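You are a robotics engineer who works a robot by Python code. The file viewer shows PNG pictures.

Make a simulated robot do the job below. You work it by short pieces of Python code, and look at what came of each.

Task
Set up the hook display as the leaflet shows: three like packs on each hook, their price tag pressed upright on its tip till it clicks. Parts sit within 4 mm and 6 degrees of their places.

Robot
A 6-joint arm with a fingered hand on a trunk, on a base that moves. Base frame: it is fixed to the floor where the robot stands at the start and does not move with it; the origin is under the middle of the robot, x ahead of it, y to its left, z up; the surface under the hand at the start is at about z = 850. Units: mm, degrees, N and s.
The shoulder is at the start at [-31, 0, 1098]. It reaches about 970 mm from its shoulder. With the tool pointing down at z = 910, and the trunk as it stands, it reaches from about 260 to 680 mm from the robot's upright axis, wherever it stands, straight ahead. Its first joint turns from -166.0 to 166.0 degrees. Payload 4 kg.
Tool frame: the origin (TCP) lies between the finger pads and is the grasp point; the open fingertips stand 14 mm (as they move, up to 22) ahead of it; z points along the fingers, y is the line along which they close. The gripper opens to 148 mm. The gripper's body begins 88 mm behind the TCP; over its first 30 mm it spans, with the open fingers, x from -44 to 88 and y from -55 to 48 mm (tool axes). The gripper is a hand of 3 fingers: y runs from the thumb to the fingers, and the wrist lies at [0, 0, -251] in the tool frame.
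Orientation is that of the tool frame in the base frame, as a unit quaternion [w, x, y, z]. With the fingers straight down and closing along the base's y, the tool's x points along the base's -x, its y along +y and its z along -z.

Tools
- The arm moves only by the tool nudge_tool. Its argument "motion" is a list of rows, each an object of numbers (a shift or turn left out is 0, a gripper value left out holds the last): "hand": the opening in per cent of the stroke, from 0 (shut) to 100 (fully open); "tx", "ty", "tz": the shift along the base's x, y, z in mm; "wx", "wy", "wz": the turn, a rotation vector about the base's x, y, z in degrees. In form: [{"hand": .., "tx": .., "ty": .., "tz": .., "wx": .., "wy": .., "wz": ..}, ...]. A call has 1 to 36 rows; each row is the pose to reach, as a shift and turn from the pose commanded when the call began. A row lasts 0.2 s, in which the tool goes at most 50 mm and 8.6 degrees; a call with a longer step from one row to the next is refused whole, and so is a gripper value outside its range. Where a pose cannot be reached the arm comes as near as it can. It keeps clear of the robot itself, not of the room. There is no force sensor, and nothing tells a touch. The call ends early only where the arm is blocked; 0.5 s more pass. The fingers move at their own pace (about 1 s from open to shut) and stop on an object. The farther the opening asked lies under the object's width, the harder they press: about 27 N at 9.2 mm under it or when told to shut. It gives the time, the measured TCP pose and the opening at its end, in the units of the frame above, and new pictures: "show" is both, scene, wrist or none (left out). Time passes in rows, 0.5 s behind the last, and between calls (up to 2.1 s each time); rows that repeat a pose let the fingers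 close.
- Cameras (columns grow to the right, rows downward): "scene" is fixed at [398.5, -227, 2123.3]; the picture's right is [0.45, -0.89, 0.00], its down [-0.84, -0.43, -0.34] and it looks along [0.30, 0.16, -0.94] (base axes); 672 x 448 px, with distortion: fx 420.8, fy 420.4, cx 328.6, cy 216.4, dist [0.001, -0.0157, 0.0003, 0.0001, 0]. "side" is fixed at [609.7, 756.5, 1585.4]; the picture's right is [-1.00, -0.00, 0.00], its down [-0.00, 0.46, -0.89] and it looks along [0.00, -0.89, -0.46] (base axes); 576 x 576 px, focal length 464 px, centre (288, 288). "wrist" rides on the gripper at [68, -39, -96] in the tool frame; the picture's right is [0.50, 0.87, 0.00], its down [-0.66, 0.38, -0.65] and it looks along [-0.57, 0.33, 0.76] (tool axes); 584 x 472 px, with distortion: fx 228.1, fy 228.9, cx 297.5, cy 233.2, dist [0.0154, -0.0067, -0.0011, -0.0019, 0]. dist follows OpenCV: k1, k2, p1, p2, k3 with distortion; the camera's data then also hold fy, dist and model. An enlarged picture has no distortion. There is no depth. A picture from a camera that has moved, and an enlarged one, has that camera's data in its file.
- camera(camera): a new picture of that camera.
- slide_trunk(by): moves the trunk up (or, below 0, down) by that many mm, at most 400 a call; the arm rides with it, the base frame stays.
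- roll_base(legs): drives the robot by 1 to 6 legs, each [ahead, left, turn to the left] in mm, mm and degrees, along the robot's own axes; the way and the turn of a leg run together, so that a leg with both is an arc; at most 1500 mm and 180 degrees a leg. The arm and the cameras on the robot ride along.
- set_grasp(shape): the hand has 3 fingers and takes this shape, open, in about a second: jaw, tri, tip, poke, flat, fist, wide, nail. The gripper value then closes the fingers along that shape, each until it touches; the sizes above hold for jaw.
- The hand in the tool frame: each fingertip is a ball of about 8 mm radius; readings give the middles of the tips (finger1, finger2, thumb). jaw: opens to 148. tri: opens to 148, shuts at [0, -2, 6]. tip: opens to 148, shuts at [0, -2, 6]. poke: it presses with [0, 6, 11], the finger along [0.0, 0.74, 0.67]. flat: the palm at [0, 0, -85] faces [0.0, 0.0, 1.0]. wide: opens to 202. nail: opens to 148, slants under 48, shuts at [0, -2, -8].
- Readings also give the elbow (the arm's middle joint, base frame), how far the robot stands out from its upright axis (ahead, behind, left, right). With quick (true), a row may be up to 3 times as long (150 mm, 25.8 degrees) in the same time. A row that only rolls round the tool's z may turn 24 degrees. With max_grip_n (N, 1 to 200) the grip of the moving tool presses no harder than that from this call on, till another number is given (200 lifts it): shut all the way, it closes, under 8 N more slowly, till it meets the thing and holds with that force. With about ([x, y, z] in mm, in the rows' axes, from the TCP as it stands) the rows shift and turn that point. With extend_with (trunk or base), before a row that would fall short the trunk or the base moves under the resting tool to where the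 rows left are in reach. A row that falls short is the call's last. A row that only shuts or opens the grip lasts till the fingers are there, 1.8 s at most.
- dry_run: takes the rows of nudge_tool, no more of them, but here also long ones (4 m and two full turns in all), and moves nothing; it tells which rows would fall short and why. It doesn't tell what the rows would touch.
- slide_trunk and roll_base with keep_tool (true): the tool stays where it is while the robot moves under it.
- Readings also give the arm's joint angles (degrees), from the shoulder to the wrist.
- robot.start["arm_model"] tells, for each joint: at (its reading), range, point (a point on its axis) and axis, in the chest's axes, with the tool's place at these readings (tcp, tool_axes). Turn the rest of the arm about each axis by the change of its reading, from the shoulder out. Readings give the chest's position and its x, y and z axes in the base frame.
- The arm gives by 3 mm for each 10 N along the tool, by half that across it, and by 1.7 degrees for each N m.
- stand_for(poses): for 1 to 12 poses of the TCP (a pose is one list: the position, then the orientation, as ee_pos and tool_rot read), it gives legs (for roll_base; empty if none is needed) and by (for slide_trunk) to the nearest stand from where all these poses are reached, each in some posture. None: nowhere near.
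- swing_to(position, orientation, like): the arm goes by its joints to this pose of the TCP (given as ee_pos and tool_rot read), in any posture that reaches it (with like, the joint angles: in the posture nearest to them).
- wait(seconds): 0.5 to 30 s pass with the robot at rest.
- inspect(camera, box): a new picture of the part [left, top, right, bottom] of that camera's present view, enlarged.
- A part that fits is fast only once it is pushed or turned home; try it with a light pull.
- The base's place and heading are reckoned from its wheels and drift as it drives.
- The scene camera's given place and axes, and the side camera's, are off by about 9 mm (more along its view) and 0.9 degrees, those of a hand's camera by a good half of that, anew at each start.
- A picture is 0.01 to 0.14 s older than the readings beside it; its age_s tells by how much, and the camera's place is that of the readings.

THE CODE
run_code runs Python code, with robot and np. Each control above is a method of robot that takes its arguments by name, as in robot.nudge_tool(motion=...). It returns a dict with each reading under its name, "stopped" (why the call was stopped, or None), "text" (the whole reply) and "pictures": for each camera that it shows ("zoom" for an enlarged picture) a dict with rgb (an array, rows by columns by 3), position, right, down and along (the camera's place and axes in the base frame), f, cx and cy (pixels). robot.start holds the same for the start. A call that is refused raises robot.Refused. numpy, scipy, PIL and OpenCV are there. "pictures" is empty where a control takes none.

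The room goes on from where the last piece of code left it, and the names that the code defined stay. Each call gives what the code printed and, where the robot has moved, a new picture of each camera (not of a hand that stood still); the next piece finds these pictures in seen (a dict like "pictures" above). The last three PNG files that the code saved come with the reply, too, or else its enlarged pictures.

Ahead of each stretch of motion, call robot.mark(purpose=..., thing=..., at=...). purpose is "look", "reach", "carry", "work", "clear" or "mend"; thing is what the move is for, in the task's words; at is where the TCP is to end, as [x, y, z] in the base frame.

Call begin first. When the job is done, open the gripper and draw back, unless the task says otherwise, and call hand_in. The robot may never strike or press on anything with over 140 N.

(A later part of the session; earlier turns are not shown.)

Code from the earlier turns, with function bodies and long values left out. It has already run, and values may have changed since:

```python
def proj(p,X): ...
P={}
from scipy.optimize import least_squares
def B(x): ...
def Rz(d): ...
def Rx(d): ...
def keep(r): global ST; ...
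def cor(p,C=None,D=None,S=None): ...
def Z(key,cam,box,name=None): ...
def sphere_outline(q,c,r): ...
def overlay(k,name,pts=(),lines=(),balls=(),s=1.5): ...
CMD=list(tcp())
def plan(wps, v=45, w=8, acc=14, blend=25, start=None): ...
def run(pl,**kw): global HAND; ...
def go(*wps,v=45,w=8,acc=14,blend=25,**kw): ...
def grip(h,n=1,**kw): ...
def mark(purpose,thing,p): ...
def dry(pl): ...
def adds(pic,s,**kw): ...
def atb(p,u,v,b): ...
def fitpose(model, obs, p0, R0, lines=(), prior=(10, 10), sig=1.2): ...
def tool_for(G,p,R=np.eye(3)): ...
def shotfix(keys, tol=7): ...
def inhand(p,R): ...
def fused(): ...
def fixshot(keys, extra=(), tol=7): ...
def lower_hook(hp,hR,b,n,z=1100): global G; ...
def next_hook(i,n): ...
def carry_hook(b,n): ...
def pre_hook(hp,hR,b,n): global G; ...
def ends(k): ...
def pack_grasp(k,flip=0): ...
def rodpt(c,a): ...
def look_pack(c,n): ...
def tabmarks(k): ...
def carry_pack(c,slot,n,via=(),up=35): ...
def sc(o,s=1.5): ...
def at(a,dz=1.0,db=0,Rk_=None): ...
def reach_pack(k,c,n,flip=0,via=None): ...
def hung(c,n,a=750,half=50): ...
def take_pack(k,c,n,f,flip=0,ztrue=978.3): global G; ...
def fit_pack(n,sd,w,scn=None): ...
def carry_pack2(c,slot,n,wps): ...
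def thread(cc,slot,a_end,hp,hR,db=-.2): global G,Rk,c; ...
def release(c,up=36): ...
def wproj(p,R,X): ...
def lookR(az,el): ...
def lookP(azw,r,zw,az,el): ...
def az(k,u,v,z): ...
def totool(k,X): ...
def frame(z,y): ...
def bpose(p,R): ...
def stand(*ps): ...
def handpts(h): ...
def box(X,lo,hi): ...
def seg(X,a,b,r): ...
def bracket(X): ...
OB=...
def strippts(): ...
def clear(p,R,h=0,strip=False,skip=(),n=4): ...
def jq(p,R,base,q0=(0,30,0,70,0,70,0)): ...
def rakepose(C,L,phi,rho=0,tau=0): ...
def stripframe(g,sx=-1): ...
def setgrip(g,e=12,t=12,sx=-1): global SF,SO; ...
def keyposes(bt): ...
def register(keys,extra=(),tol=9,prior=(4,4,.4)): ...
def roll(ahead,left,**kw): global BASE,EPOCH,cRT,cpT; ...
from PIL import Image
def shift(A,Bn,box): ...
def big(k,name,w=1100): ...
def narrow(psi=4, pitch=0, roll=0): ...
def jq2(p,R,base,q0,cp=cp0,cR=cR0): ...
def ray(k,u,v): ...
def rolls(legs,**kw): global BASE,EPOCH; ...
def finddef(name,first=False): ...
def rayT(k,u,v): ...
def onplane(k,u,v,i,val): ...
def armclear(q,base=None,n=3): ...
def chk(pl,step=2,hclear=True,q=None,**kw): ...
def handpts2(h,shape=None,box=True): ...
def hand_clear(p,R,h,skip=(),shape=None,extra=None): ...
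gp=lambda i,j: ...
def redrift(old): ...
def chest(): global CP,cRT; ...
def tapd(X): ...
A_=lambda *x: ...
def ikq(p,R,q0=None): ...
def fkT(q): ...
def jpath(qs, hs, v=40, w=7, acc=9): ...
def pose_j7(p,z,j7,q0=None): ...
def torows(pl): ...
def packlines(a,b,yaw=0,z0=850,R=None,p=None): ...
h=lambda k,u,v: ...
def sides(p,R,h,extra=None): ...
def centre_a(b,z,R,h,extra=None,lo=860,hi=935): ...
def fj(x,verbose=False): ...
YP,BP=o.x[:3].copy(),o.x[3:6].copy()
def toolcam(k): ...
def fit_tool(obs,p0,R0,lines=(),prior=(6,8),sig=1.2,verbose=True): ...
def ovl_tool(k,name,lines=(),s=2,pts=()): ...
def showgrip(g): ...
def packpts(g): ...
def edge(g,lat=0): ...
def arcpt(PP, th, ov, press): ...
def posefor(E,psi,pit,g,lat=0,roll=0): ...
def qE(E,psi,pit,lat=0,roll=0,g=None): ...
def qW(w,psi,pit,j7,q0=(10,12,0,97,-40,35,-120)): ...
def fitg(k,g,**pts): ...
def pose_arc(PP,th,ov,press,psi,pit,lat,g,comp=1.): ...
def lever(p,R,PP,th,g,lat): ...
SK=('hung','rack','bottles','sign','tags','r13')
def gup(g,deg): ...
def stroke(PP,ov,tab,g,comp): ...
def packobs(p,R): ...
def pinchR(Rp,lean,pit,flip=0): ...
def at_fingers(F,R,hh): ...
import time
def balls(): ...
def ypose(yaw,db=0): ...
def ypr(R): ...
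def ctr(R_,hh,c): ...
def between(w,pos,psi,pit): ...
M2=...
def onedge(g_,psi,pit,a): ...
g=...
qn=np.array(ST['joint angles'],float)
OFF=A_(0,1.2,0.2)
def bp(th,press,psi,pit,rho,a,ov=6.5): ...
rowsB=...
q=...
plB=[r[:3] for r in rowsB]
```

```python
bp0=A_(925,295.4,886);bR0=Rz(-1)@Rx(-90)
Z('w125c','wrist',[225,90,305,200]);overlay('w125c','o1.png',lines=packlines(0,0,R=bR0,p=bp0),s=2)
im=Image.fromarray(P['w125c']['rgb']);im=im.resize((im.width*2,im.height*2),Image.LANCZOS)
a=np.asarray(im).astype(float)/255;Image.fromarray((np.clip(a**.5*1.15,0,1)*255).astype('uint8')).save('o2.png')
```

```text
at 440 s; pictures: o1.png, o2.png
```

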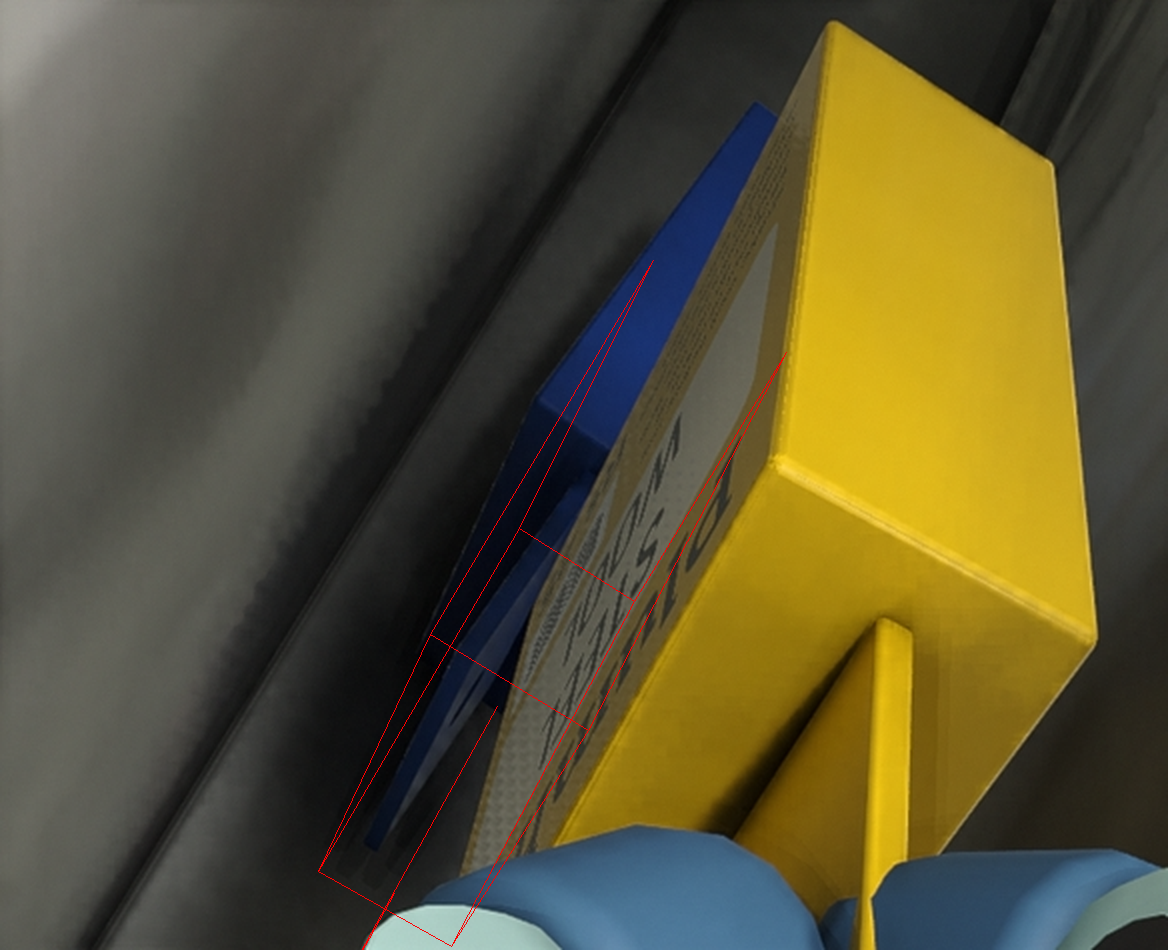

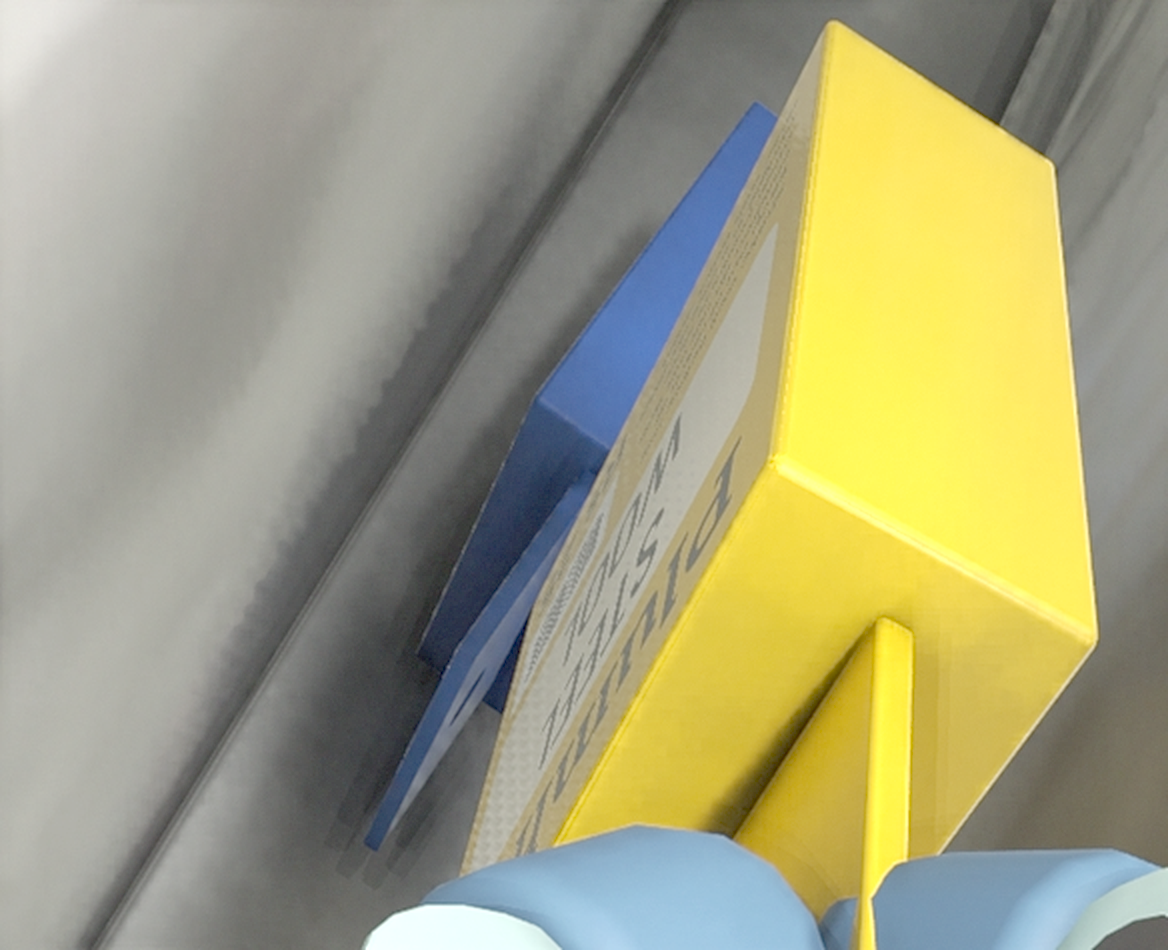

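```python
M2['b5']=(12.7,35.7,-28.3);M2['ho']=(-1.5,0,0)
O={'f4':(758,101),'b4':(537,398),'b5':(416,652),'e2':(363,843),'e1':(375,851),'e4':(452,656),'r3':(573,484)}
def fitlying(obs,p0,yaw0,model=None):
    model=model or M2
    def f(x):
        R=Rz(x[2])@Rx(-90);p=A_(x[0],x[1],886+x[3]);r=[[x[3]/.7]]
        for k,nm,u,v in obs:
            kk,uu,vv=h(k,u,v);r.append((proj(cor(P[kk]),B(p+R@A_(*model[nm])))[0]-[uu+.5,vv+.5])/1.5)
        return np.concatenate(r)
    s=least_squares(f,[p0[0],p0[1],yaw0,0],loss='soft_l1');x=s.x;R=Rz(x[2])@Rx(-90);p=A_(x[0],x[1],886)
    print('lying',np.round(x,1),'rms',round(np.sqrt(np.mean(s.fun**2))*1.5,2),'sd',np.round(np.sqrt(np.diag(np.linalg.inv(s.jac.T@s.jac))),2),'tab end',np.round(p+R@A_(0,0,15.6),1),'far',np.round(p+R@A_(0,0,-118.2),1))
    return p,R
bp1,bR1=fitlying([('w125c',k,*v) for k,v in O.items()],A_(925,260,886),0)
overlay('w125c','o1.png',lines=packlines(0,0,R=bR1,p=bp1),s=2)
g=fitg('w125',g,LFL=(533,96),LBL=(644,166),BFL=(505,316),BBL=(666,406),tabL=(565,397),TL=(557,609),TR=(355,867))
```

```text
lying [930.6 246.1  -4.8  -0.6] rms 2.9 sd [0.31 0.85 0.29 0.85] tab end [931.9 261.7 886. ] far [920.7 128.3 886. ]
in hand [-18.9  -6.5  15.4] dx [-0.1 -0.1  1.3  0.8  2.4  0.2] rms 0.32 sd [0.3 0.2 0.6 0.2 0.2 0.4]
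axis in hand: up(+x) 6.9 deg, to thumb 1.8 deg; roll -0.2 nip in pack [ 3.6 20.   8. ] far low edge [-40.4 -10.5 137. ] far top edge [ 30.9 -10.  128.4]
at 440 s; pictures: o1.png
```

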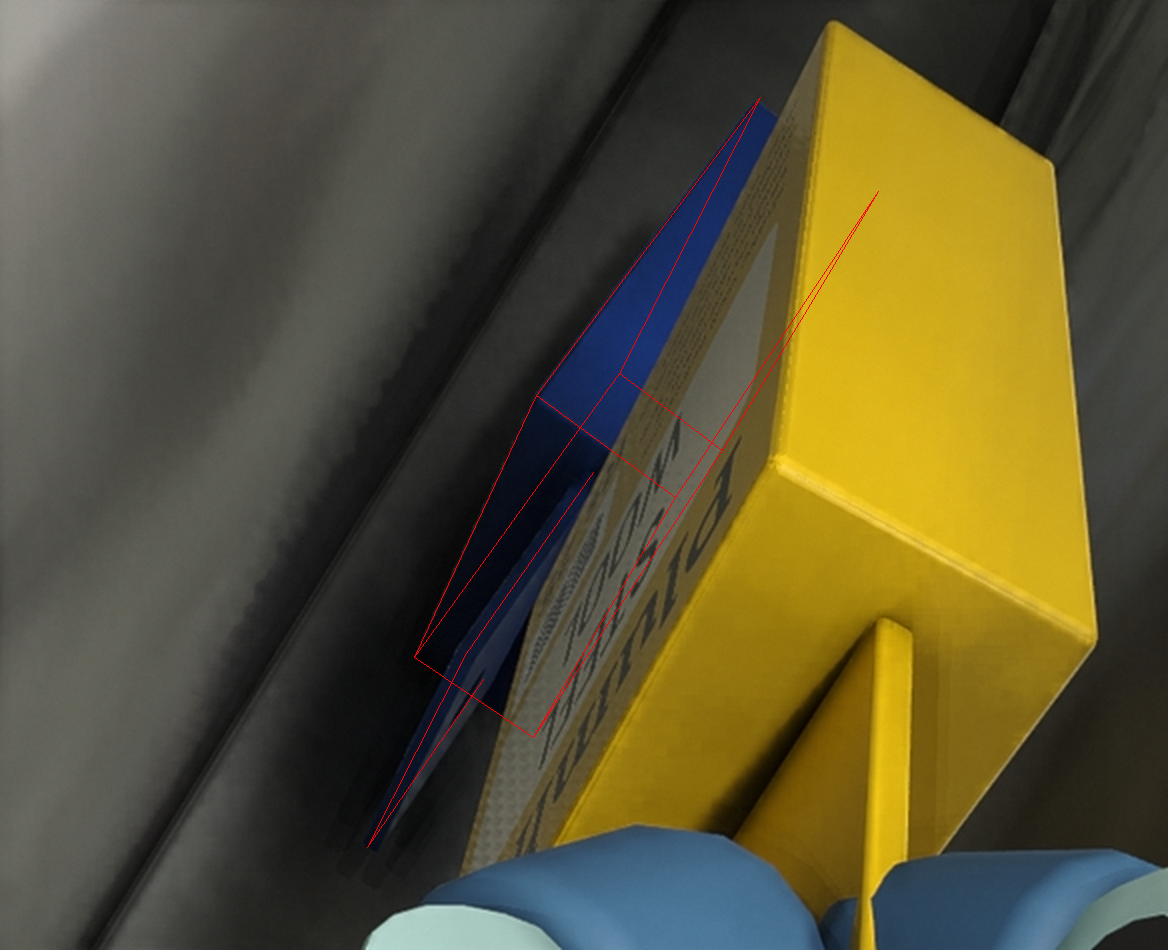

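```python
print(YP)
def simwalk(path,T,mu=.4,mub=None,ku=.085,kl=.08,inc=34,p0=None,yaw0=-4.8,dt=2e-4,roll=None,log=.2):
    # own toy model: pack on corner contacts, pressed by a springy edge. forces in pack weights
    mub=mub or mu;g_=9810.;m=1/g_
    C=np.array([[x,y,z] for x in(-12.9,12.9) for y in(-35.9,35.9) for z in(-118.2,-28.3)]+[[x,y,15.6] for x in(-1.5,1.5) for y in(-29.8,29.8)])-A_(0,0,-71.2)
    I=m*A_(72**2+95**2,26**2+95**2,26**2+72**2)/12
    R=Rz(yaw0)@Rx(-90);c=(bp1 if p0 is None else p0)+R@A_(0,0,-71.2);v=np.zeros(3);w=np.zeros(3)
    ur=A_(0,-np.cos(np.radians(inc)),-np.sin(np.radians(inc)));uu=A_(0,-np.sin(np.radians(inc)),np.cos(np.radians(inc)));ul=A_(1,0,0)
    K=3*np.outer(ur,ur)+ku*np.outer(uu,uu)+kl*np.outer(ul,ul);mt=.4*m;D=sum(1.0*np.sqrt(k*mt)*np.outer(u,u) for k,u in((3,ur),(ku,uu),(kl,ul)))
    e=path(0).copy();ve=np.zeros(3);kn=12.;cn=.012;sl=np.zeros((12,3));sw=np.zeros((12,3));st=np.zeros(3);out=[];n=int(T/dt);pn_=path(0)
    def fr(s,vt,fn,mu_):
        s=s+vt*dt;f=-kn*s-cn*.5*vt;nf=np.linalg.norm(f,axis=-1,keepdims=True);lim=mu_*fn;sc=np.minimum(1,lim/np.maximum(nf,1e-12));f=f*sc
        return np.where(sc<1,-f/kn,s),f
    for i in range(n):
        t=i*dt
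        if i%10==0: pa_=path(t);vn_=(path(t+10*dt)-pa_)/(10*dt)
        pn_=pa_+vn_*dt*(i%10)
        r=C@R.T;X=c+r;V=v+r@np.array([[0,w[2],-w[1]],[-w[2],0,w[0]],[w[1],-w[0],0]])
        pen=850-X[:,2:3];fn=np.maximum(kn*pen-cn*V[:,2:3],0)*(pen>0);sl,F=fr(sl,V*[1,1,0],fn,mub);F[:,2:3]+=fn
        pw=X[:,0:1]-958.7;pp_=871.2-X[:,0:1]
        if pw.max()>0 or pp_.max()>0:
            f1=np.maximum(kn*pw+cn*V[:,0:1],0)*(pw>0);f2=np.maximum(kn*pp_-cn*V[:,0:1],0)*(pp_>0);sw,F2=fr(sw,V*[0,1,1],f1+f2,mub);F2[:,0:1]+=f2-f1;F=F+F2
        Ft=F.sum(0)+A_(0,0,-1);Mm=r.T@F;Tq=A_(Mm[1,2]-Mm[2,1],Mm[2,0]-Mm[0,2],Mm[0,1]-Mm[1,0])
        a0=c+R@A_(0,-29.8,42.9);d1=R[:,2];ro=np.radians(roll(t)) if roll else 0;d2=A_(np.cos(ro),0,np.sin(ro))
        nn=A_(d2[1]*d1[2]-d2[2]*d1[1],d2[2]*d1[0]-d2[0]*d1[2],d2[0]*d1[1]-d2[1]*d1[0]);nn/=np.sqrt(nn@nn);dd=e-a0;b_=d1@d2;s1=(dd@d1-b_*(dd@d2))/(1-b_*b_);s2=b_*s1-dd@d2;pen=-dd@nn;Fe=np.zeros(3);N=0
        if 0<pen<3 and 0<s1<44 and abs(s2)<14:
            rc=a0+d1*s1-c;vr=ve-(v+A_(w[1]*rc[2]-w[2]*rc[1],w[2]*rc[0]-w[0]*rc[2],w[0]*rc[1]-w[1]*rc[0]));N=max(kn*pen-cn*(vr@nn),0);st,f=fr(st,vr-nn*(vr@nn),np.array([N]),mu);Fe=f+N*nn
            Ft=Ft-Fe;Tq=Tq-A_(rc[1]*Fe[2]-rc[2]*Fe[1],rc[2]*Fe[0]-rc[0]*Fe[2],rc[0]*Fe[1]-rc[1]*Fe[0])
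        else: st=np.zeros(3)
        ve=ve+dt*(Fe-K@(e-pn_)-D@(ve-vn_))/mt;e=e+ve*dt
        v=v+dt*Ft/m;c=c+v*dt;w=w+dt*(R@((R.T@Tq)/I));W_=np.array([[0,-w[2],w[1]],[w[2],0,-w[0]],[-w[1],w[0],0]])*dt;R=R+W_@R+.5*W_@W_@R
        if i%int(log/dt)==0 or i==n-1: out.append((t,*(c+R@A_(0,35.9,42.9))[:2],*ypr(R),N,s1,s2))
    return np.array(out)
def wig(x=32,defl=16,amp=11,adv=5,n=4,per=1.,inc=34,ac=928.3,b0=218):
    uu=A_(0,-np.sin(np.radians(inc)),np.cos(np.radians(inc)));E=A_(bp1[0]+.5,b0+x,915.8)
    ts=[0,.2,.9]+[.9+per*(k+1) for k in range(n)]+[1.6+per*n,2+per*n]
    Ps=[E+A_(0,0,1),E,E-uu*defl]+[A_(ac+amp*(-1)**(k+1),E[1]+adv*(k+.7),E[2])-uu*defl for k in range(n)]
    Ps+=[Ps[-1]+uu*defl,Ps[-1]+uu*defl+A_(0,0,6)];ts=np.array(ts);Ps=np.array(Ps)
    def f(t):
        i=min(np.searchsorted(ts,t,side='right')-1,len(ts)-2);s=np.clip((t-ts[i])/(ts[i+1]-ts[i]),0,1);s=.5-.5*np.cos(np.pi*s);return Ps[i]*(1-s)+Ps[i+1]*s
    return f,ts[-1]
t0=time.time();np.set_printoptions(precision=1,suppress=True,linewidth=160)
o=simwalk(*wig(),log=.25);print('t pivot_a pivot_b yaw pitch roll N x lat');print(o,time.time()-t0)
```

```text
[922.75 248.24  -0.57]
t pivot_a pivot_b yaw pitch roll N x lat
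[[  0.  928.3 217.9  -4.8   0.    0.    0.   32.2  -0.2]
 [  0.2 928.3 217.9  -4.8  -0.    0.    0.   32.3  -0.2]
 [  0.5 928.3 217.9  -4.8  -0.    0.    0.5  32.3  -0.2]
 [  0.8 928.3 217.9  -4.8  -0.6  -0.    1.5  32.3  -0.2]
 [  1.  928.3 217.9  -4.8  -0.8   0.    1.6  32.3  -0.2]
 [  1.2 928.2 218.   -4.5  -1.9   0.3   1.6  32.3  -0.1]
 [  1.5 928.2 220.1   5.2  -0.9   0.2   1.7  32.3  -0.1]
 [  1.8 928.  221.6  11.6  -1.1   0.3   1.6  32.3  -0.1]
 [  2.  928.  221.6  11.6  -1.6   0.3   1.6  32.3  -0.1]
 [  2.2 928.1 221.6  11.4  -3.   -0.2   1.4  32.3  -0.2]
 [  2.5 927.8 224.3  -0.8  -1.1  -0.2   1.6  32.3  -0.2]
 [  2.8 928.1 226.8 -12.   -0.8  -0.2   1.7  32.3  -0.2]
 [  3.  928.2 227.3 -14.2  -1.1  -0.2   1.7  32.3  -0.2]
 [  3.2 928.2 227.3 -13.9  -2.4   0.3   1.5  32.3  -0.1]
 [  3.5 928.5 230.1  -1.   -0.1   0.3   1.8  32.3  -0.1]
 [  3.8 928.4 232.2   8.2  -0.1   0.4   2.   32.3  -0.1]
 [  4.  928.3 232.7  10.8  -0.1   0.4   1.9  32.3  -0.1]
 [  4.2 928.3 232.8  10.7  -1.3  -0.1   1.6  32.3  -0.2]
 [  4.5 928.1 235.1   0.3  -0.1  -0.2   1.7  32.3  -0.2]
 [  4.8 928.3 237.1  -8.9  -0.1  -0.4   1.9  32.3  -0.2]
 [  5.  928.4 237.7 -11.7  -0.1  -0.4   1.8  32.3  -0.2]
 [  5.2 928.4 237.8 -11.7  -0.1  -0.2   0.8  31.8  -0.7]
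 [  5.5 928.4 237.8 -11.7  -0.   -0.    0.   31.5  -4.2]
 [  5.8 928.4 237.8 -11.7  -0.    0.    0.   31.4  -4.5]
 [  6.  928.4 237.8 -11.7  -0.    0.    0.   31.3  -4.6]] 12.971757888793945
at 440 s; pictures: none, as the robot has not moved
```

```python
def summ(tag,o): print(tag,'gain %.1f'%(o[-1,2]-o[0,2]),'a %.1f'%o[-1,1],'yaw',np.round([o[:,3].min(),o[:,3].max()],1),'pitch %.1f'%o[:,4].min(),'roll',np.round([o[:,5].min(),o[:,5].max()],1),'Nmax %.1f'%o[:,6].max(),'x_end %.1f'%o[-6,7],'lat',np.round([o[:-6,8].min(),o[:-6,8].max()],1),flush=True)
for tag,kw,kw2 in [('kl.03',{},dict(kl=.03)),('kl.25',{},dict(kl=.25)),('mu.3',{},dict(mu=.3)),('mu.6',{},dict(mu=.6)),('defl12',dict(defl=12),{}),('defl22',dict(defl=22),{}),('defl28',dict(defl=28),{}),('adv7',dict(adv=7),{})]:
    summ(tag,simwalk(*wig(n=3,per=.8,**kw),log=.1,dt=2.5e-4,**kw2))
```

```text
kl.03 gain 9.5 a 928.2 yaw [-7.7 10.2] pitch -7.8 roll [-0.2  0.3] Nmax 1.7 x_end 36.8 lat [-0.2  1.2]
kl.25 gain 16.3 a 928.7 yaw [-17.3  11.6] pitch -2.6 roll [-0.4  3.8] Nmax 2.1 x_end 29.9 lat [-0.2  5.2]
mu.3 gain 14.8 a 928.0 yaw [-15.4  11.6] pitch -3.2 roll [-0.3  0.4] Nmax 1.9 x_end 31.6 lat [-0.2  3.3]
mu.6 gain 14.6 a 928.2 yaw [-13.3  11.6] pitch -3.3 roll [-0.3  0.6] Nmax 1.8 x_end 31.7 lat [-0.2  2.1]
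defl12 gain 15.4 a 928.5 yaw [-15.8  11.6] pitch -2.3 roll [-0.2  0.6] Nmax 1.5 x_end 30.7 lat [-0.2  4.9]
defl22 gain 14.1 a 928.1 yaw [-12.2  11.6] pitch -5.2 roll [-0.5  0.5] Nmax 2.6 x_end 32.2 lat [-0.2  2.2]
defl28 gain 1.0 a 928.0 yaw [-4.8 10.6] pitch -10.3 roll [-10.2   9.4] Nmax 3.4 x_end 46.1 lat [-0.6  1.9]
adv7 gain 14.6 a 928.2 yaw [-13.3  11.6] pitch -7.8 roll [-0.3  0.3] Nmax 1.7 x_end 37.2 lat [-0.2  2.2]
at 440 s; pictures: none, as the robot has not moved
```

```python
np.set_printoptions(precision=2,suppress=True,linewidth=160)
def best_pose(E,rho,pits,psis,q0=None,lat=0,gg=None,verbose=False,wt=(1,3)):
    g_=gup(gg or g,rho);res=[];ex=packpts(g_)
    for pit in pits:
        for psi in psis:
            p_,R_=posefor(E,psi,pit,g_,lat);hc=hand_clear(p_,R_,0,extra=ex,skip=SK)[0]
            if hc[0]<0: continue
            q,e=ikq(p_,R_,qn)
            if e>.5 or q[6]<-169: continue
            ac=armclear(q,n=1)[0];res.append((round(min(ac[0]/wt[1],hc[0]/wt[0]),1),pit,psi,np.round(p_).tolist(),round(q[6]),ac[:2],hc))
    res.sort(key=lambda r:-r[0]);return res
for bb in (250,275,300):
    for aa in (917,939.5):
        print(bb,aa)
        for r in best_pose(A_(aa,bb,914.5),7,(18,22,26,30,34),(2,4,6,8,10,12,15,18,21))[:4]: print('   ',r)
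```

```text
250 917
    (3.9, 18, 2, [902.0, 376.0, 981.0], -156, (15.4, 'tap'), (3.9, 'wall', 'cam'))
    (1.3, 22, 2, [902.0, 371.0, 990.0], -159, (21.5, 'wall'), (1.3, 'post', 'f1'))
    (0.1, 18, 4, [898.0, 376.0, 981.0], -153, (19.1, 'tap'), (0.1, 'post', 'f1'))
250 939.5
    (3.7, 18, 10, [907.0, 373.0, 981.0], -150, (30.9, 'tap'), (3.7, 'post', 'f1'))
    (2.5, 26, 10, [909.0, 363.0, 998.0], -160, (45.2, 'wall'), (2.5, 'panel', 'f1'))
    (1.4, 22, 10, [908.0, 368.0, 990.0], -155, (39.1, 'tap'), (1.4, 'post', 'f1'))
    (1.2, 30, 10, [910.0, 357.0, 1006.0], -166, (45.0, 'wall'), (1.2, 'wall', 'thumb'))
275 917
    (6.2, 26, 4, [898.0, 390.0, 998.0], -160, (25.2, 'tap'), (6.2, 'post', 'f1'))
    (5.7, 22, 6, [894.0, 395.0, 990.0], -153, (17.1, 'tap'), (6.4, 'post', 'f1'))
    (5.2, 22, 4, [898.0, 396.0, 990.0], -155, (15.5, 'tap'), (9.3, 'wall', 'thumb'))
    (3.8, 18, 8, [889.0, 399.0, 981.0], -147, (11.4, 'tap'), (6.2, 'post', 'f1'))
275 939.5
    (6.3, 18, 15, [897.0, 395.0, 981.0], -143, (21.0, 'tap'), (6.3, 'wall', 'pack'))
    (5.4, 22, 12, [904.0, 392.0, 990.0], -151, (24.5, 'tap'), (5.4, 'wall', 'pack'))
    (5.2, 18, 12, [903.0, 397.0, 981.0], -147, (15.7, 'tap'), (6.4, 'wall', 'pack'))
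    (4.3, 26, 12, [905.0, 386.0, 998.0], -157, (34.6, 'tap'), (4.3, 'wall', 'pack'))
300 917
    (9.2, 34, 6, [896.0, 402.0, 1013.0], -166, (34.1, 'tap'), (9.2, 'post', 'f1'))
    (8.9, 30, 10, [888.0, 407.0, 1006.0], -158, (26.8, 'tap'), (9.4, 'post', 'f1'))
    (7.8, 30, 8, [891.0, 408.0, 1006.0], -160, (23.5, 'tap'), (12.4, 'post', 'f1'))
    (7.3, 26, 15, [877.0, 410.0, 998.0], -149, (22.9, 'tap'), (7.3, 'post', 'f1'))
300 939.5
    (5.0, 18, 21, [884.0, 414.0, 981.0], -136, (15.0, 'tap'), (6.4, 'wall', 'pack'))
    (4.8, 22, 18, [892.0, 413.0, 990.0], -144, (16.3, 'tap'), (4.8, 'wall', 'pack'))
    (4.6, 22, 21, [886.0, 410.0, 990.0], -141, (23.7, 'tap'), (4.6, 'wall', 'pack'))
    (4.3, 26, 12, [905.0, 411.0, 998.0], -156, (15.1, 'tap'), (4.3, 'wall', 'pack'))
at 440 s; pictures: none, as the robot has not moved
```

```python
AC=928.3
def wpose(a,b,z=915.8,rho=7.2,gg=None):
    pit=np.interp(b,[250,275,300],[19,23,28]);psi=np.interp(b,[250,275,300],[6.1,8,12.5])+(a-928.3)/11.2*3.8
    p_,R_=posefor(A_(a,b,z),psi,pit,gup(gg or g,rho),0);return p_+A_(0.5,1.0,0),R_,0.,rho
def swings(a0,b0,signs,amp=11.2,adv=5.2,rho=7.2,n=4,drho=.1):
    o=[]
    for s in signs:
        a1=AC+s*amp;b1=b0+adv*min(1,abs(a1-a0)/(2*amp)+.05)
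        for i in range(1,n+1):
            w=.5-.5*np.cos(np.pi*i/n);o.append(wpose(a0+(a1-a0)*w,b0+(b1-b0)*w,rho=rho))
        a0,b0=a1,b1;rho+=drho
    return o,a0,b0
c0=bp1+bR1@A_(0,-29.8,4.7);print(c0)
Wd=[wpose(922,272,950,0)[:3]+(12,),wpose(c0[0],c0[1]+1,926,0)[:3]+(9,),wpose(c0[0],c0[1],916.5,0)[:3]+(5,),wpose(c0[0],c0[1],915.8,7.2)[:3]+(5,)]
pl=plan(Wd,w=4,acc=4,blend=3)
sw,aE,bE=swings(c0[0],c0[1],(-1,1,-1))
q=chk(pl,2,extra=packpts(g),skip=SK)
for r in sw[1::2]: q=chk([r[:3]],1,q=q,extra=packpts(gup(g,7)),skip=SK)
print(len(pl),len(sw),aE,bE)
```

```text
[931.03 250.8  915.8 ]
0 [ 895.  395. 1061.] [   6   49   55  -69   71 -164] 0.0 [(26.5, 'tap', 'fore'), (42.2, 'wall', 'wrist')] [(6.3, 'post', 'f1'), (7.8, 'panel', 'f1')]
2 [ 899.  386. 1046.] [   6   51   54  -72   70 -162] 0.0 [(27.8, 'tap', 'fore'), (38.8, 'wall', 'wrist')] [(5.2, 'post', 'f1'), (6.2, 'panel', 'f1')]
4 [ 903.  378. 1030.] [   7   53   54  -75   69 -159] 0.0 [(30.9, 'tap', 'fore'), (37.1, 'wall', 'wrist')] [(3.5, 'post', 'f1'), (4.5, 'panel', 'f1')]
6 [ 906.  369. 1015.] [   7   55   54  -77   68 -157] 0.0 [(33.9, 'tap', 'fore'), (36.8, 'wall', 'wrist')] [(1.3, 'post', 'f1'), (2.5, 'panel', 'f1')]
8 [ 907.  366. 1004.] [   7   56   54  -79   68 -155] 0.0 [(35.5, 'tap', 'fore'), (36.4, 'wall', 'wrist')] [(1.1, 'post', 'f1'), (1.8, 'panel', 'f1')]
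10 [906. 369. 995.] [   7   57   54  -79   68 -154] 0.0 [(33.5, 'tap', 'fore'), (36.2, 'wall', 'wrist')] [(1.7, 'post', 'f1'), (2.8, 'panel', 'f1')]
12 [906. 374. 987.] [   7   58   55  -79   68 -153] 0.0 [(29.7, 'tap', 'fore'), (36.4, 'wall', 'wrist')] [(3.8, 'wall', 'thumb'), (4.0, 'post', 'f1')]
13 [906. 375. 984.] [   6   58   55  -79   68 -153] 0.0 [(28.6, 'tap', 'fore'), (36.5, 'wall', 'wrist')] [(4.0, 'wall', 'thumb'), (4.7, 'post', 'f1')]
0 [904. 377. 985.] [   6   59   52  -77   70 -155] 0.0 [(25.3, 'tap', 'fore'), (30.0, 'wall', 'wrist')] [(4.5, 'wall', 'thumb'), (5.1, 'post', 'f1')]
0 [901. 380. 985.] [   6   60   48  -75   73 -156] 0.0 [(22.6, 'tap', 'fore'), (23.7, 'wall', 'wrist')] [(5.0, 'wall', 'thumb'), (5.1, 'post', 'f1')]
0 [904. 380. 986.] [   6   57   55  -78   68 -154] 0.0 [(25.7, 'tap', 'fore'), (36.2, 'wall', 'wrist')] [(5.2, 'wall', 'thumb'), (6.2, 'post', 'f1')]
0 [907. 380. 987.] [   7   55   60  -80   64 -152] 0.0 [(28.7, 'tap', 'fore'), (48.6, 'wall', 'wrist')] [(5.4, 'wall', 'pack'), (5.4, 'wall', 'thumb')]
0 [903. 384. 988.] [   6   56   56  -77   68 -154] 0.0 [(23.7, 'tap', 'fore'), (38.4, 'wall', 'wrist')] [(6.2, 'wall', 'thumb'), (7.5, 'post', 'f1')]
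0 [900. 388. 989.] [   5   58   51  -74   72 -156] 0.0 [(19.9, 'tap', 'fore'), (28.2, 'wall', 'wrist')] [(7.2, 'wall', 'thumb'), (7.4, 'post', 'f1')]
14 12 917.0999999999999 264.69609000173114
at 440 s; pictures: none, as the robot has not moved
```

```python
mark('mend','walk the blue pack, which slid deeper as it fell, toward the mouth',sw[-1][0])
run(pl);fused()
Z('w126','wrist',[230,70,380,290]);g_=gup(g,7.2);ovl_tool('w126','o1.png',lines=packlines(0,0,R=g_[1],p=g_[0]))
Z('w126c','wrist',[215,70,335,240]);overlay('w126c','o2.png',lines=packlines(0,0,R=bR1,p=bp1),s=2)
```

```text
t 443.5 rows 14 tcp [906.97 375.13 983.4 ] err [ 1.34  0.02 -0.85] [-0.25 -0.12  0.26] gap 5.0 tips [[4.2, 1.2, 6.0], [-5.5, 2.0, 5.3], [-0.6, -10.9, 4.1]] q [   6.   57.    0.   56.  -80.   68. -152.]
read-CMD [ 1.34  0.02 -0.85] cam-CMD [-0.13 -1.63 -0.72]
at 444 s; pictures: scene, wrist, side, o1.png, o2.png
```

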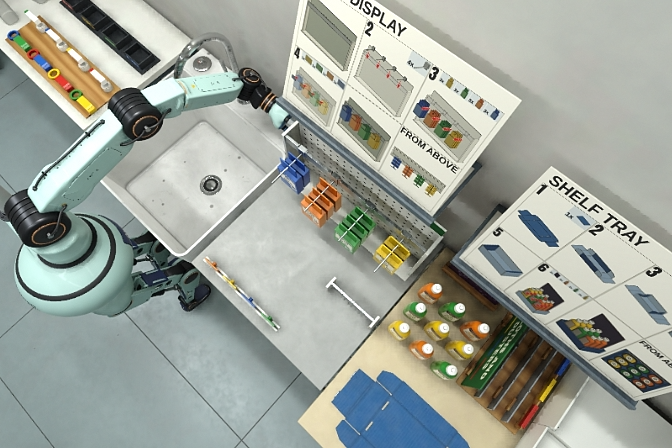

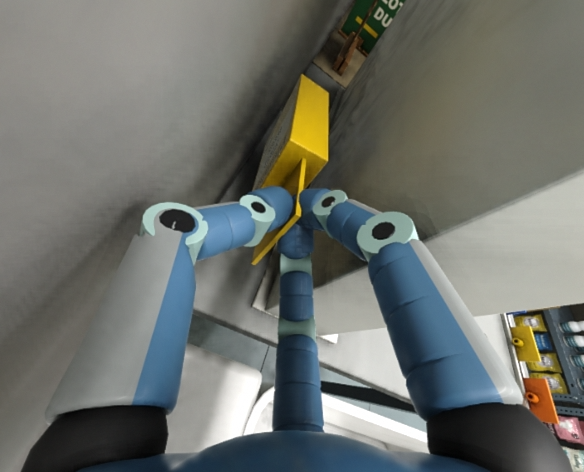

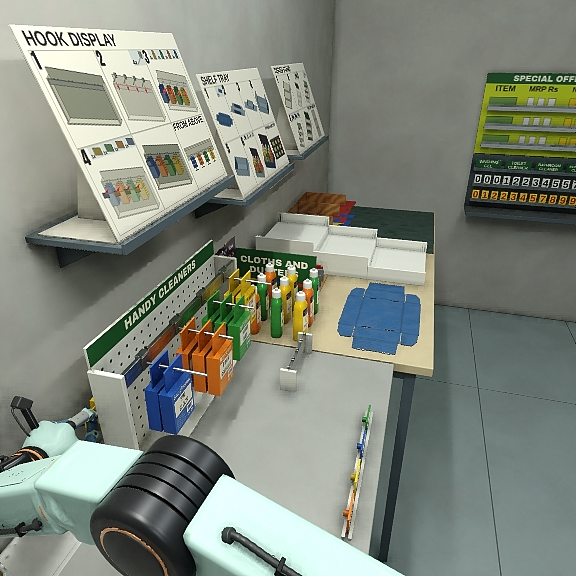

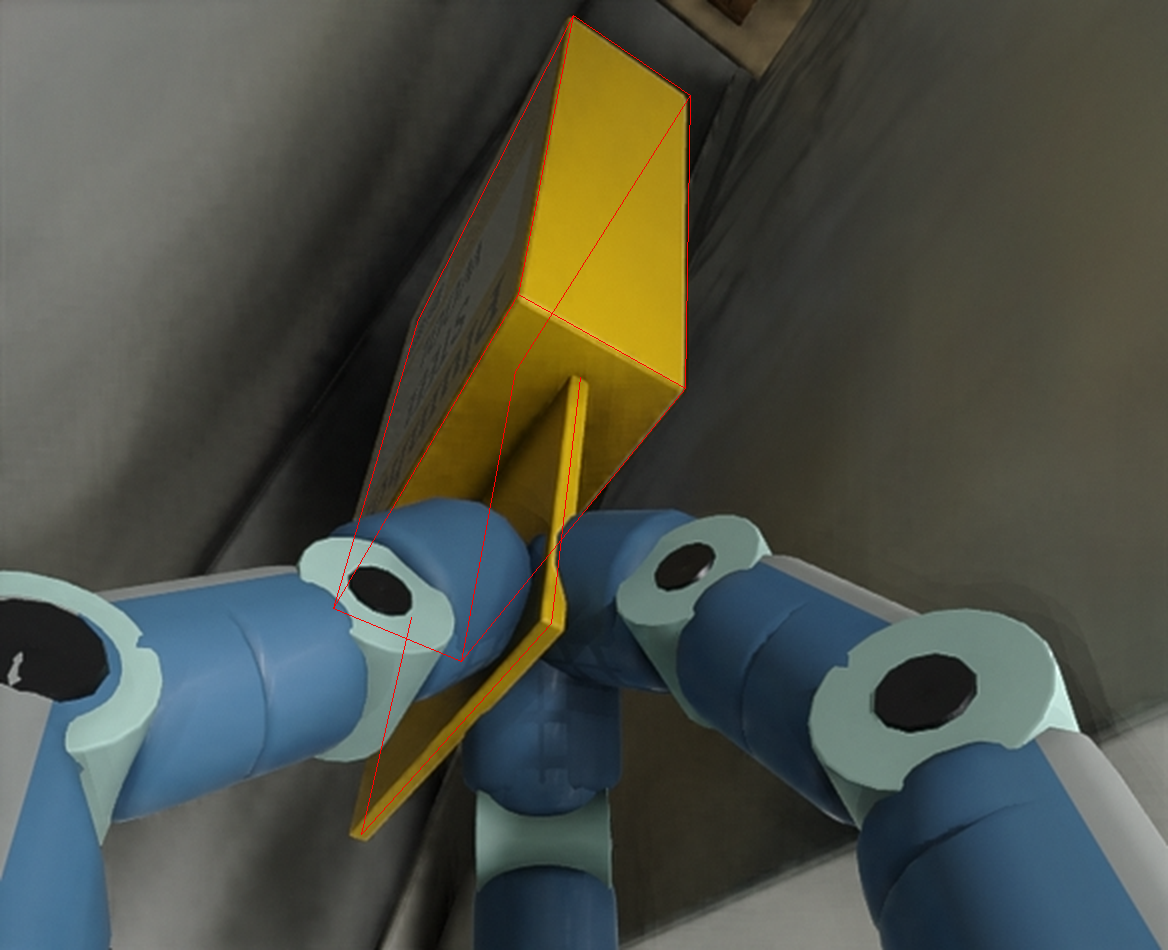

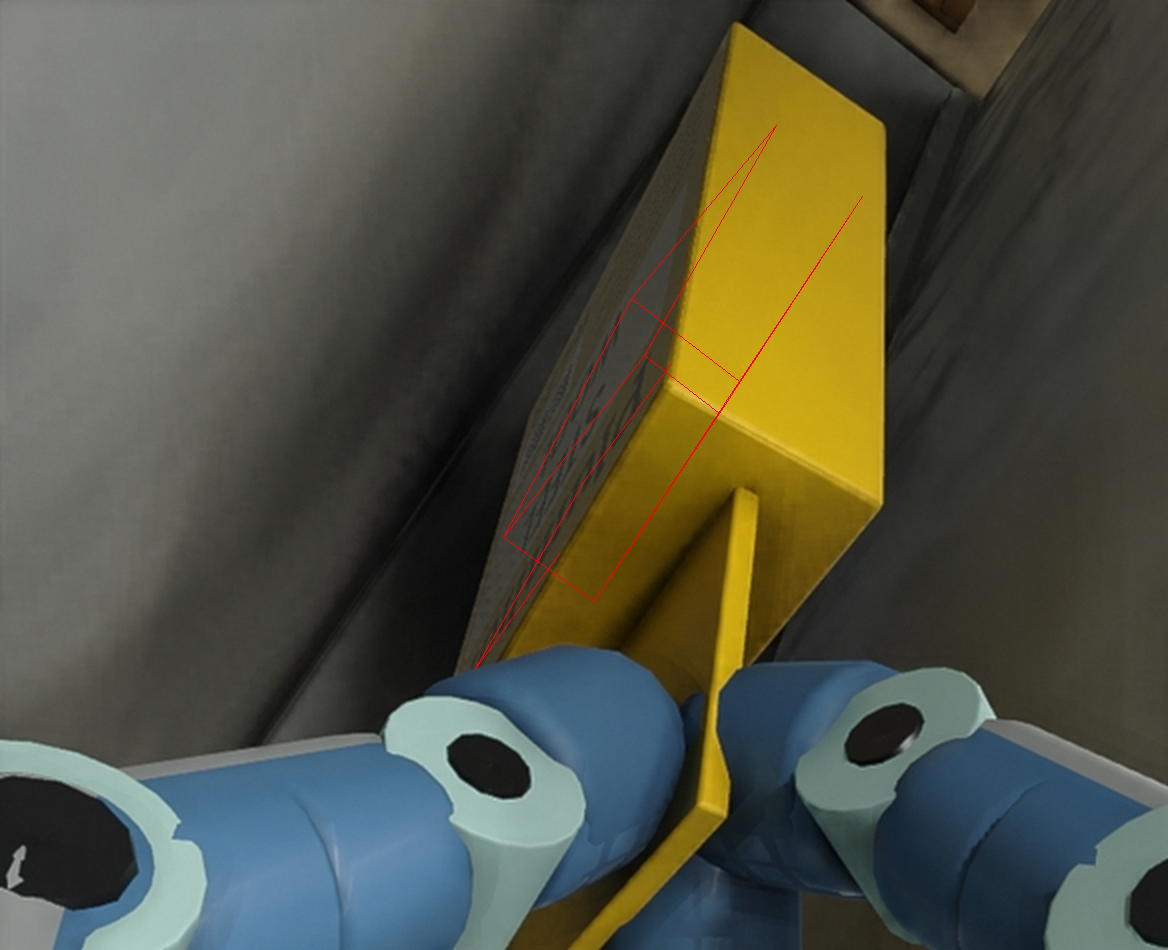

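```python
sw,aE,bE=swings(c0[0],c0[1],(-1,1,-1),rho=7.8)
run([r[:3] for r in sw]);fused()
Z('w127','wrist',[230,70,380,290]);g_=gup(g,8);ovl_tool('w127','o1.png',lines=packlines(0,0,R=g_[1],p=g_[0]))
Re=Rz(11)@Rx(-90);pe=A_(928.3,232,886)+Re@A_(0,0,28.3)
Z('w127c','wrist',[215,70,335,240]);overlay('w127c','o2.png',lines=packlines(0,0,R=Re,p=pe),s=2)
```

```text
t 446.4 rows 12 tcp [900.08 388.61 988.5 ] err [ 0.33 -0.03  1.09] [-0.21 -0.07  0.17] gap 5.4 tips [[4.1, 2.1, 5.7], [-5.5, 2.0, 5.3], [-0.6, -10.9, 4.1]] q [   5.   58.    0.   52.  -74.   71. -156.]
read-CMD [ 0.33 -0.03  1.09] cam-CMD [ 1.1  -1.79 -0.52]
at 446 s; pictures: scene, wrist, side, o1.png, o2.png
```

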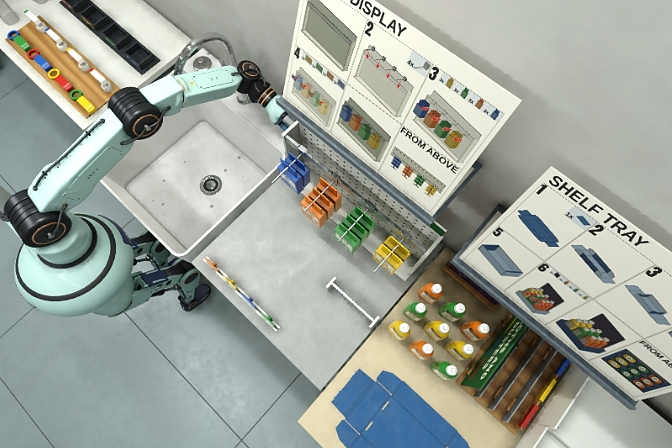

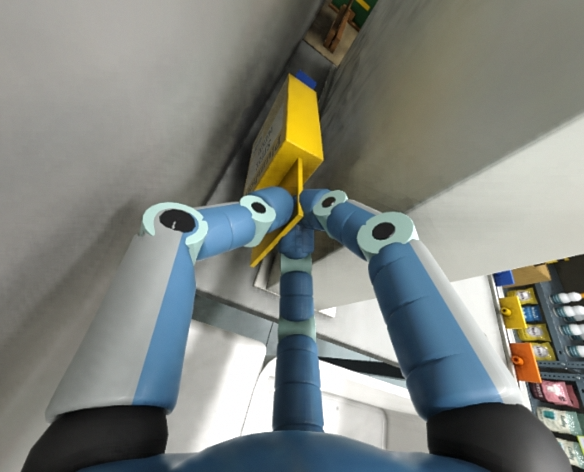

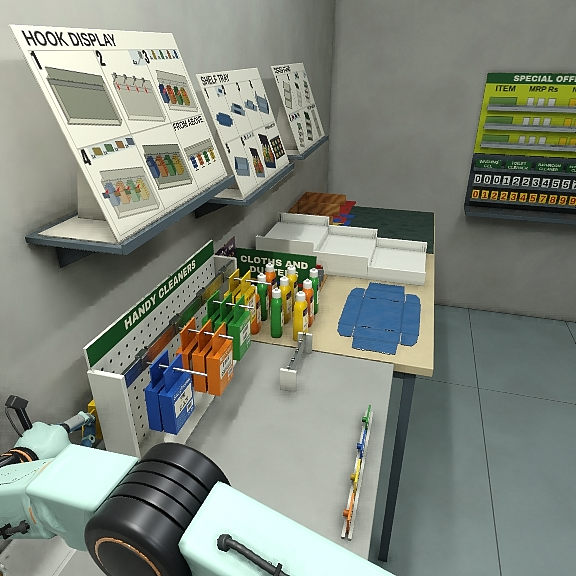

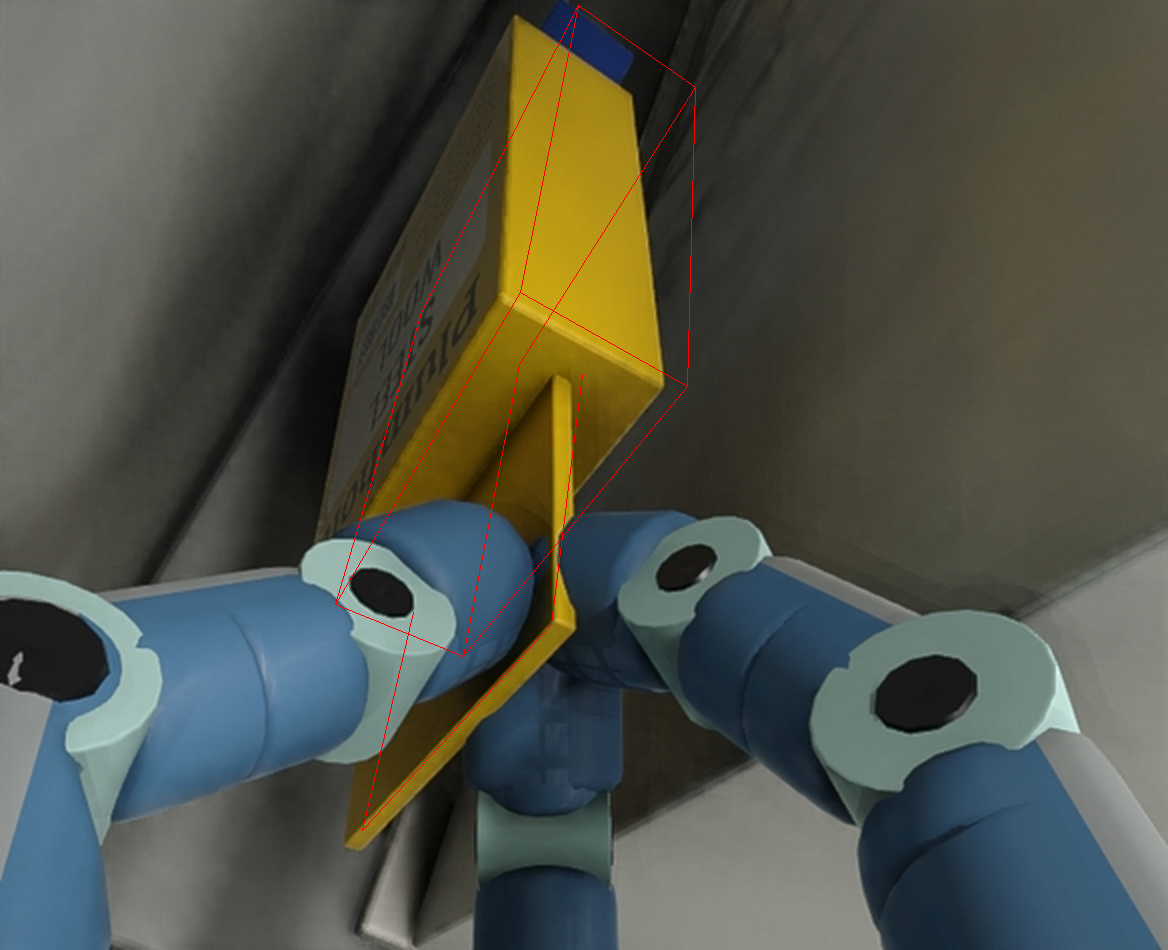

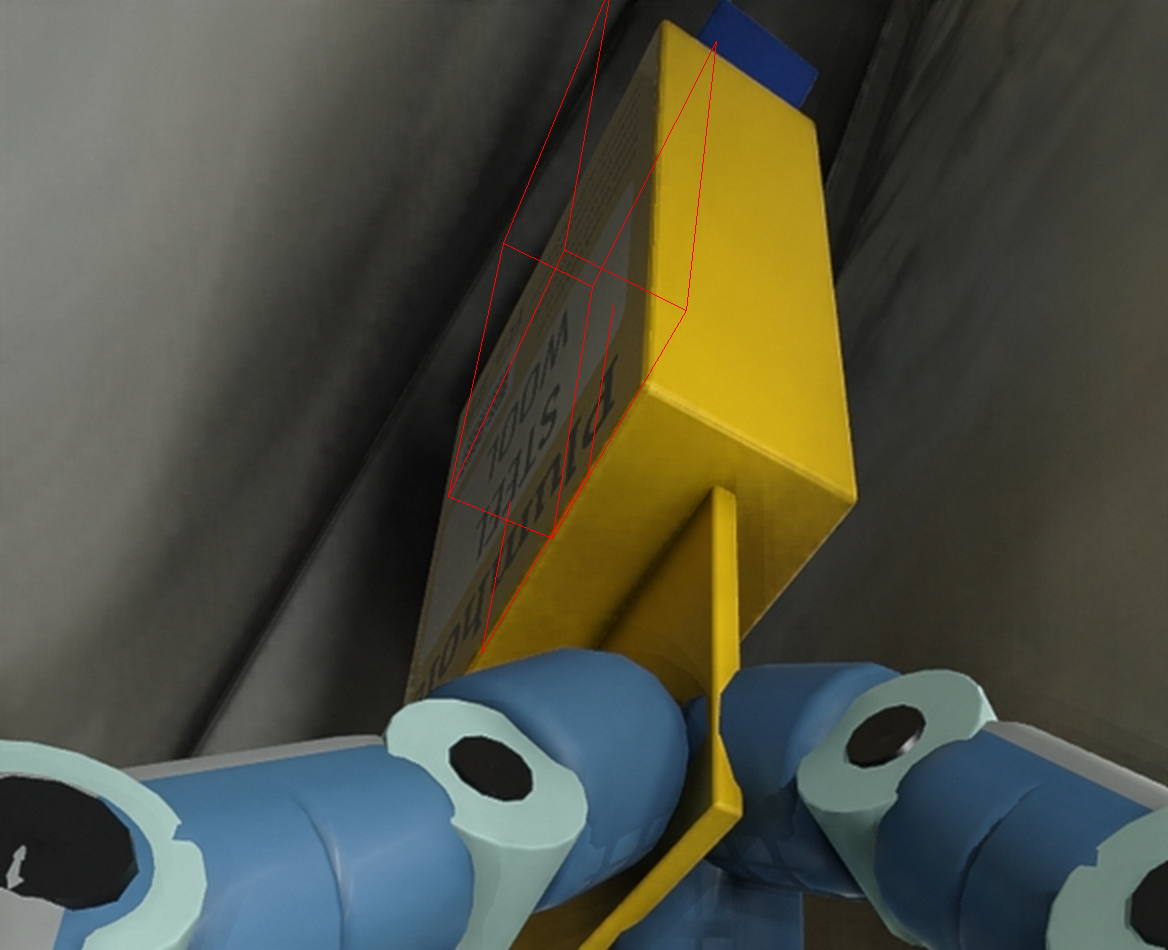

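```python
gl=fitg('w127',gup(g,8),LFL=(515,14),LBL=(632,94),BFL=(502,296),BBL=(665,384),tabL=(561,378),TL=(566,625),TR=(353,847),LFR=(358,320))
print('edge',CMD[0]+A_(.7,-1,0)+CMD[1]@edge(gl,0),'cmd',aE,bE)
Z('w127d','wrist',[280,55,330,105],'o1.png');big('w127d','o1.png',1168)
overlay('w127d','o2.png',lines=packlines(0,0,R=bR1,p=bp1),s=2)
```

```text
in hand [-17.9  -7.5  16.5] dx [-0.6 -1.  -1.5  5.1 -3.4  1.1] rms 0.47 sd [0.3 0.2 0.6 0.2 0.2 0.3]
axis in hand: up(+x) 11.6 deg, to thumb 6.5 deg; roll -1.3 nip in pack [ 3.2 20.   8. ] far low edge [-29.4 -22.7 138.5] far top edge [ 40.9 -19.3 124.5]
edge [930.13 270.89 909.59] cmd 917.0999999999999 264.69609000173114
at 446 s; pictures: o1.png, o2.png
```

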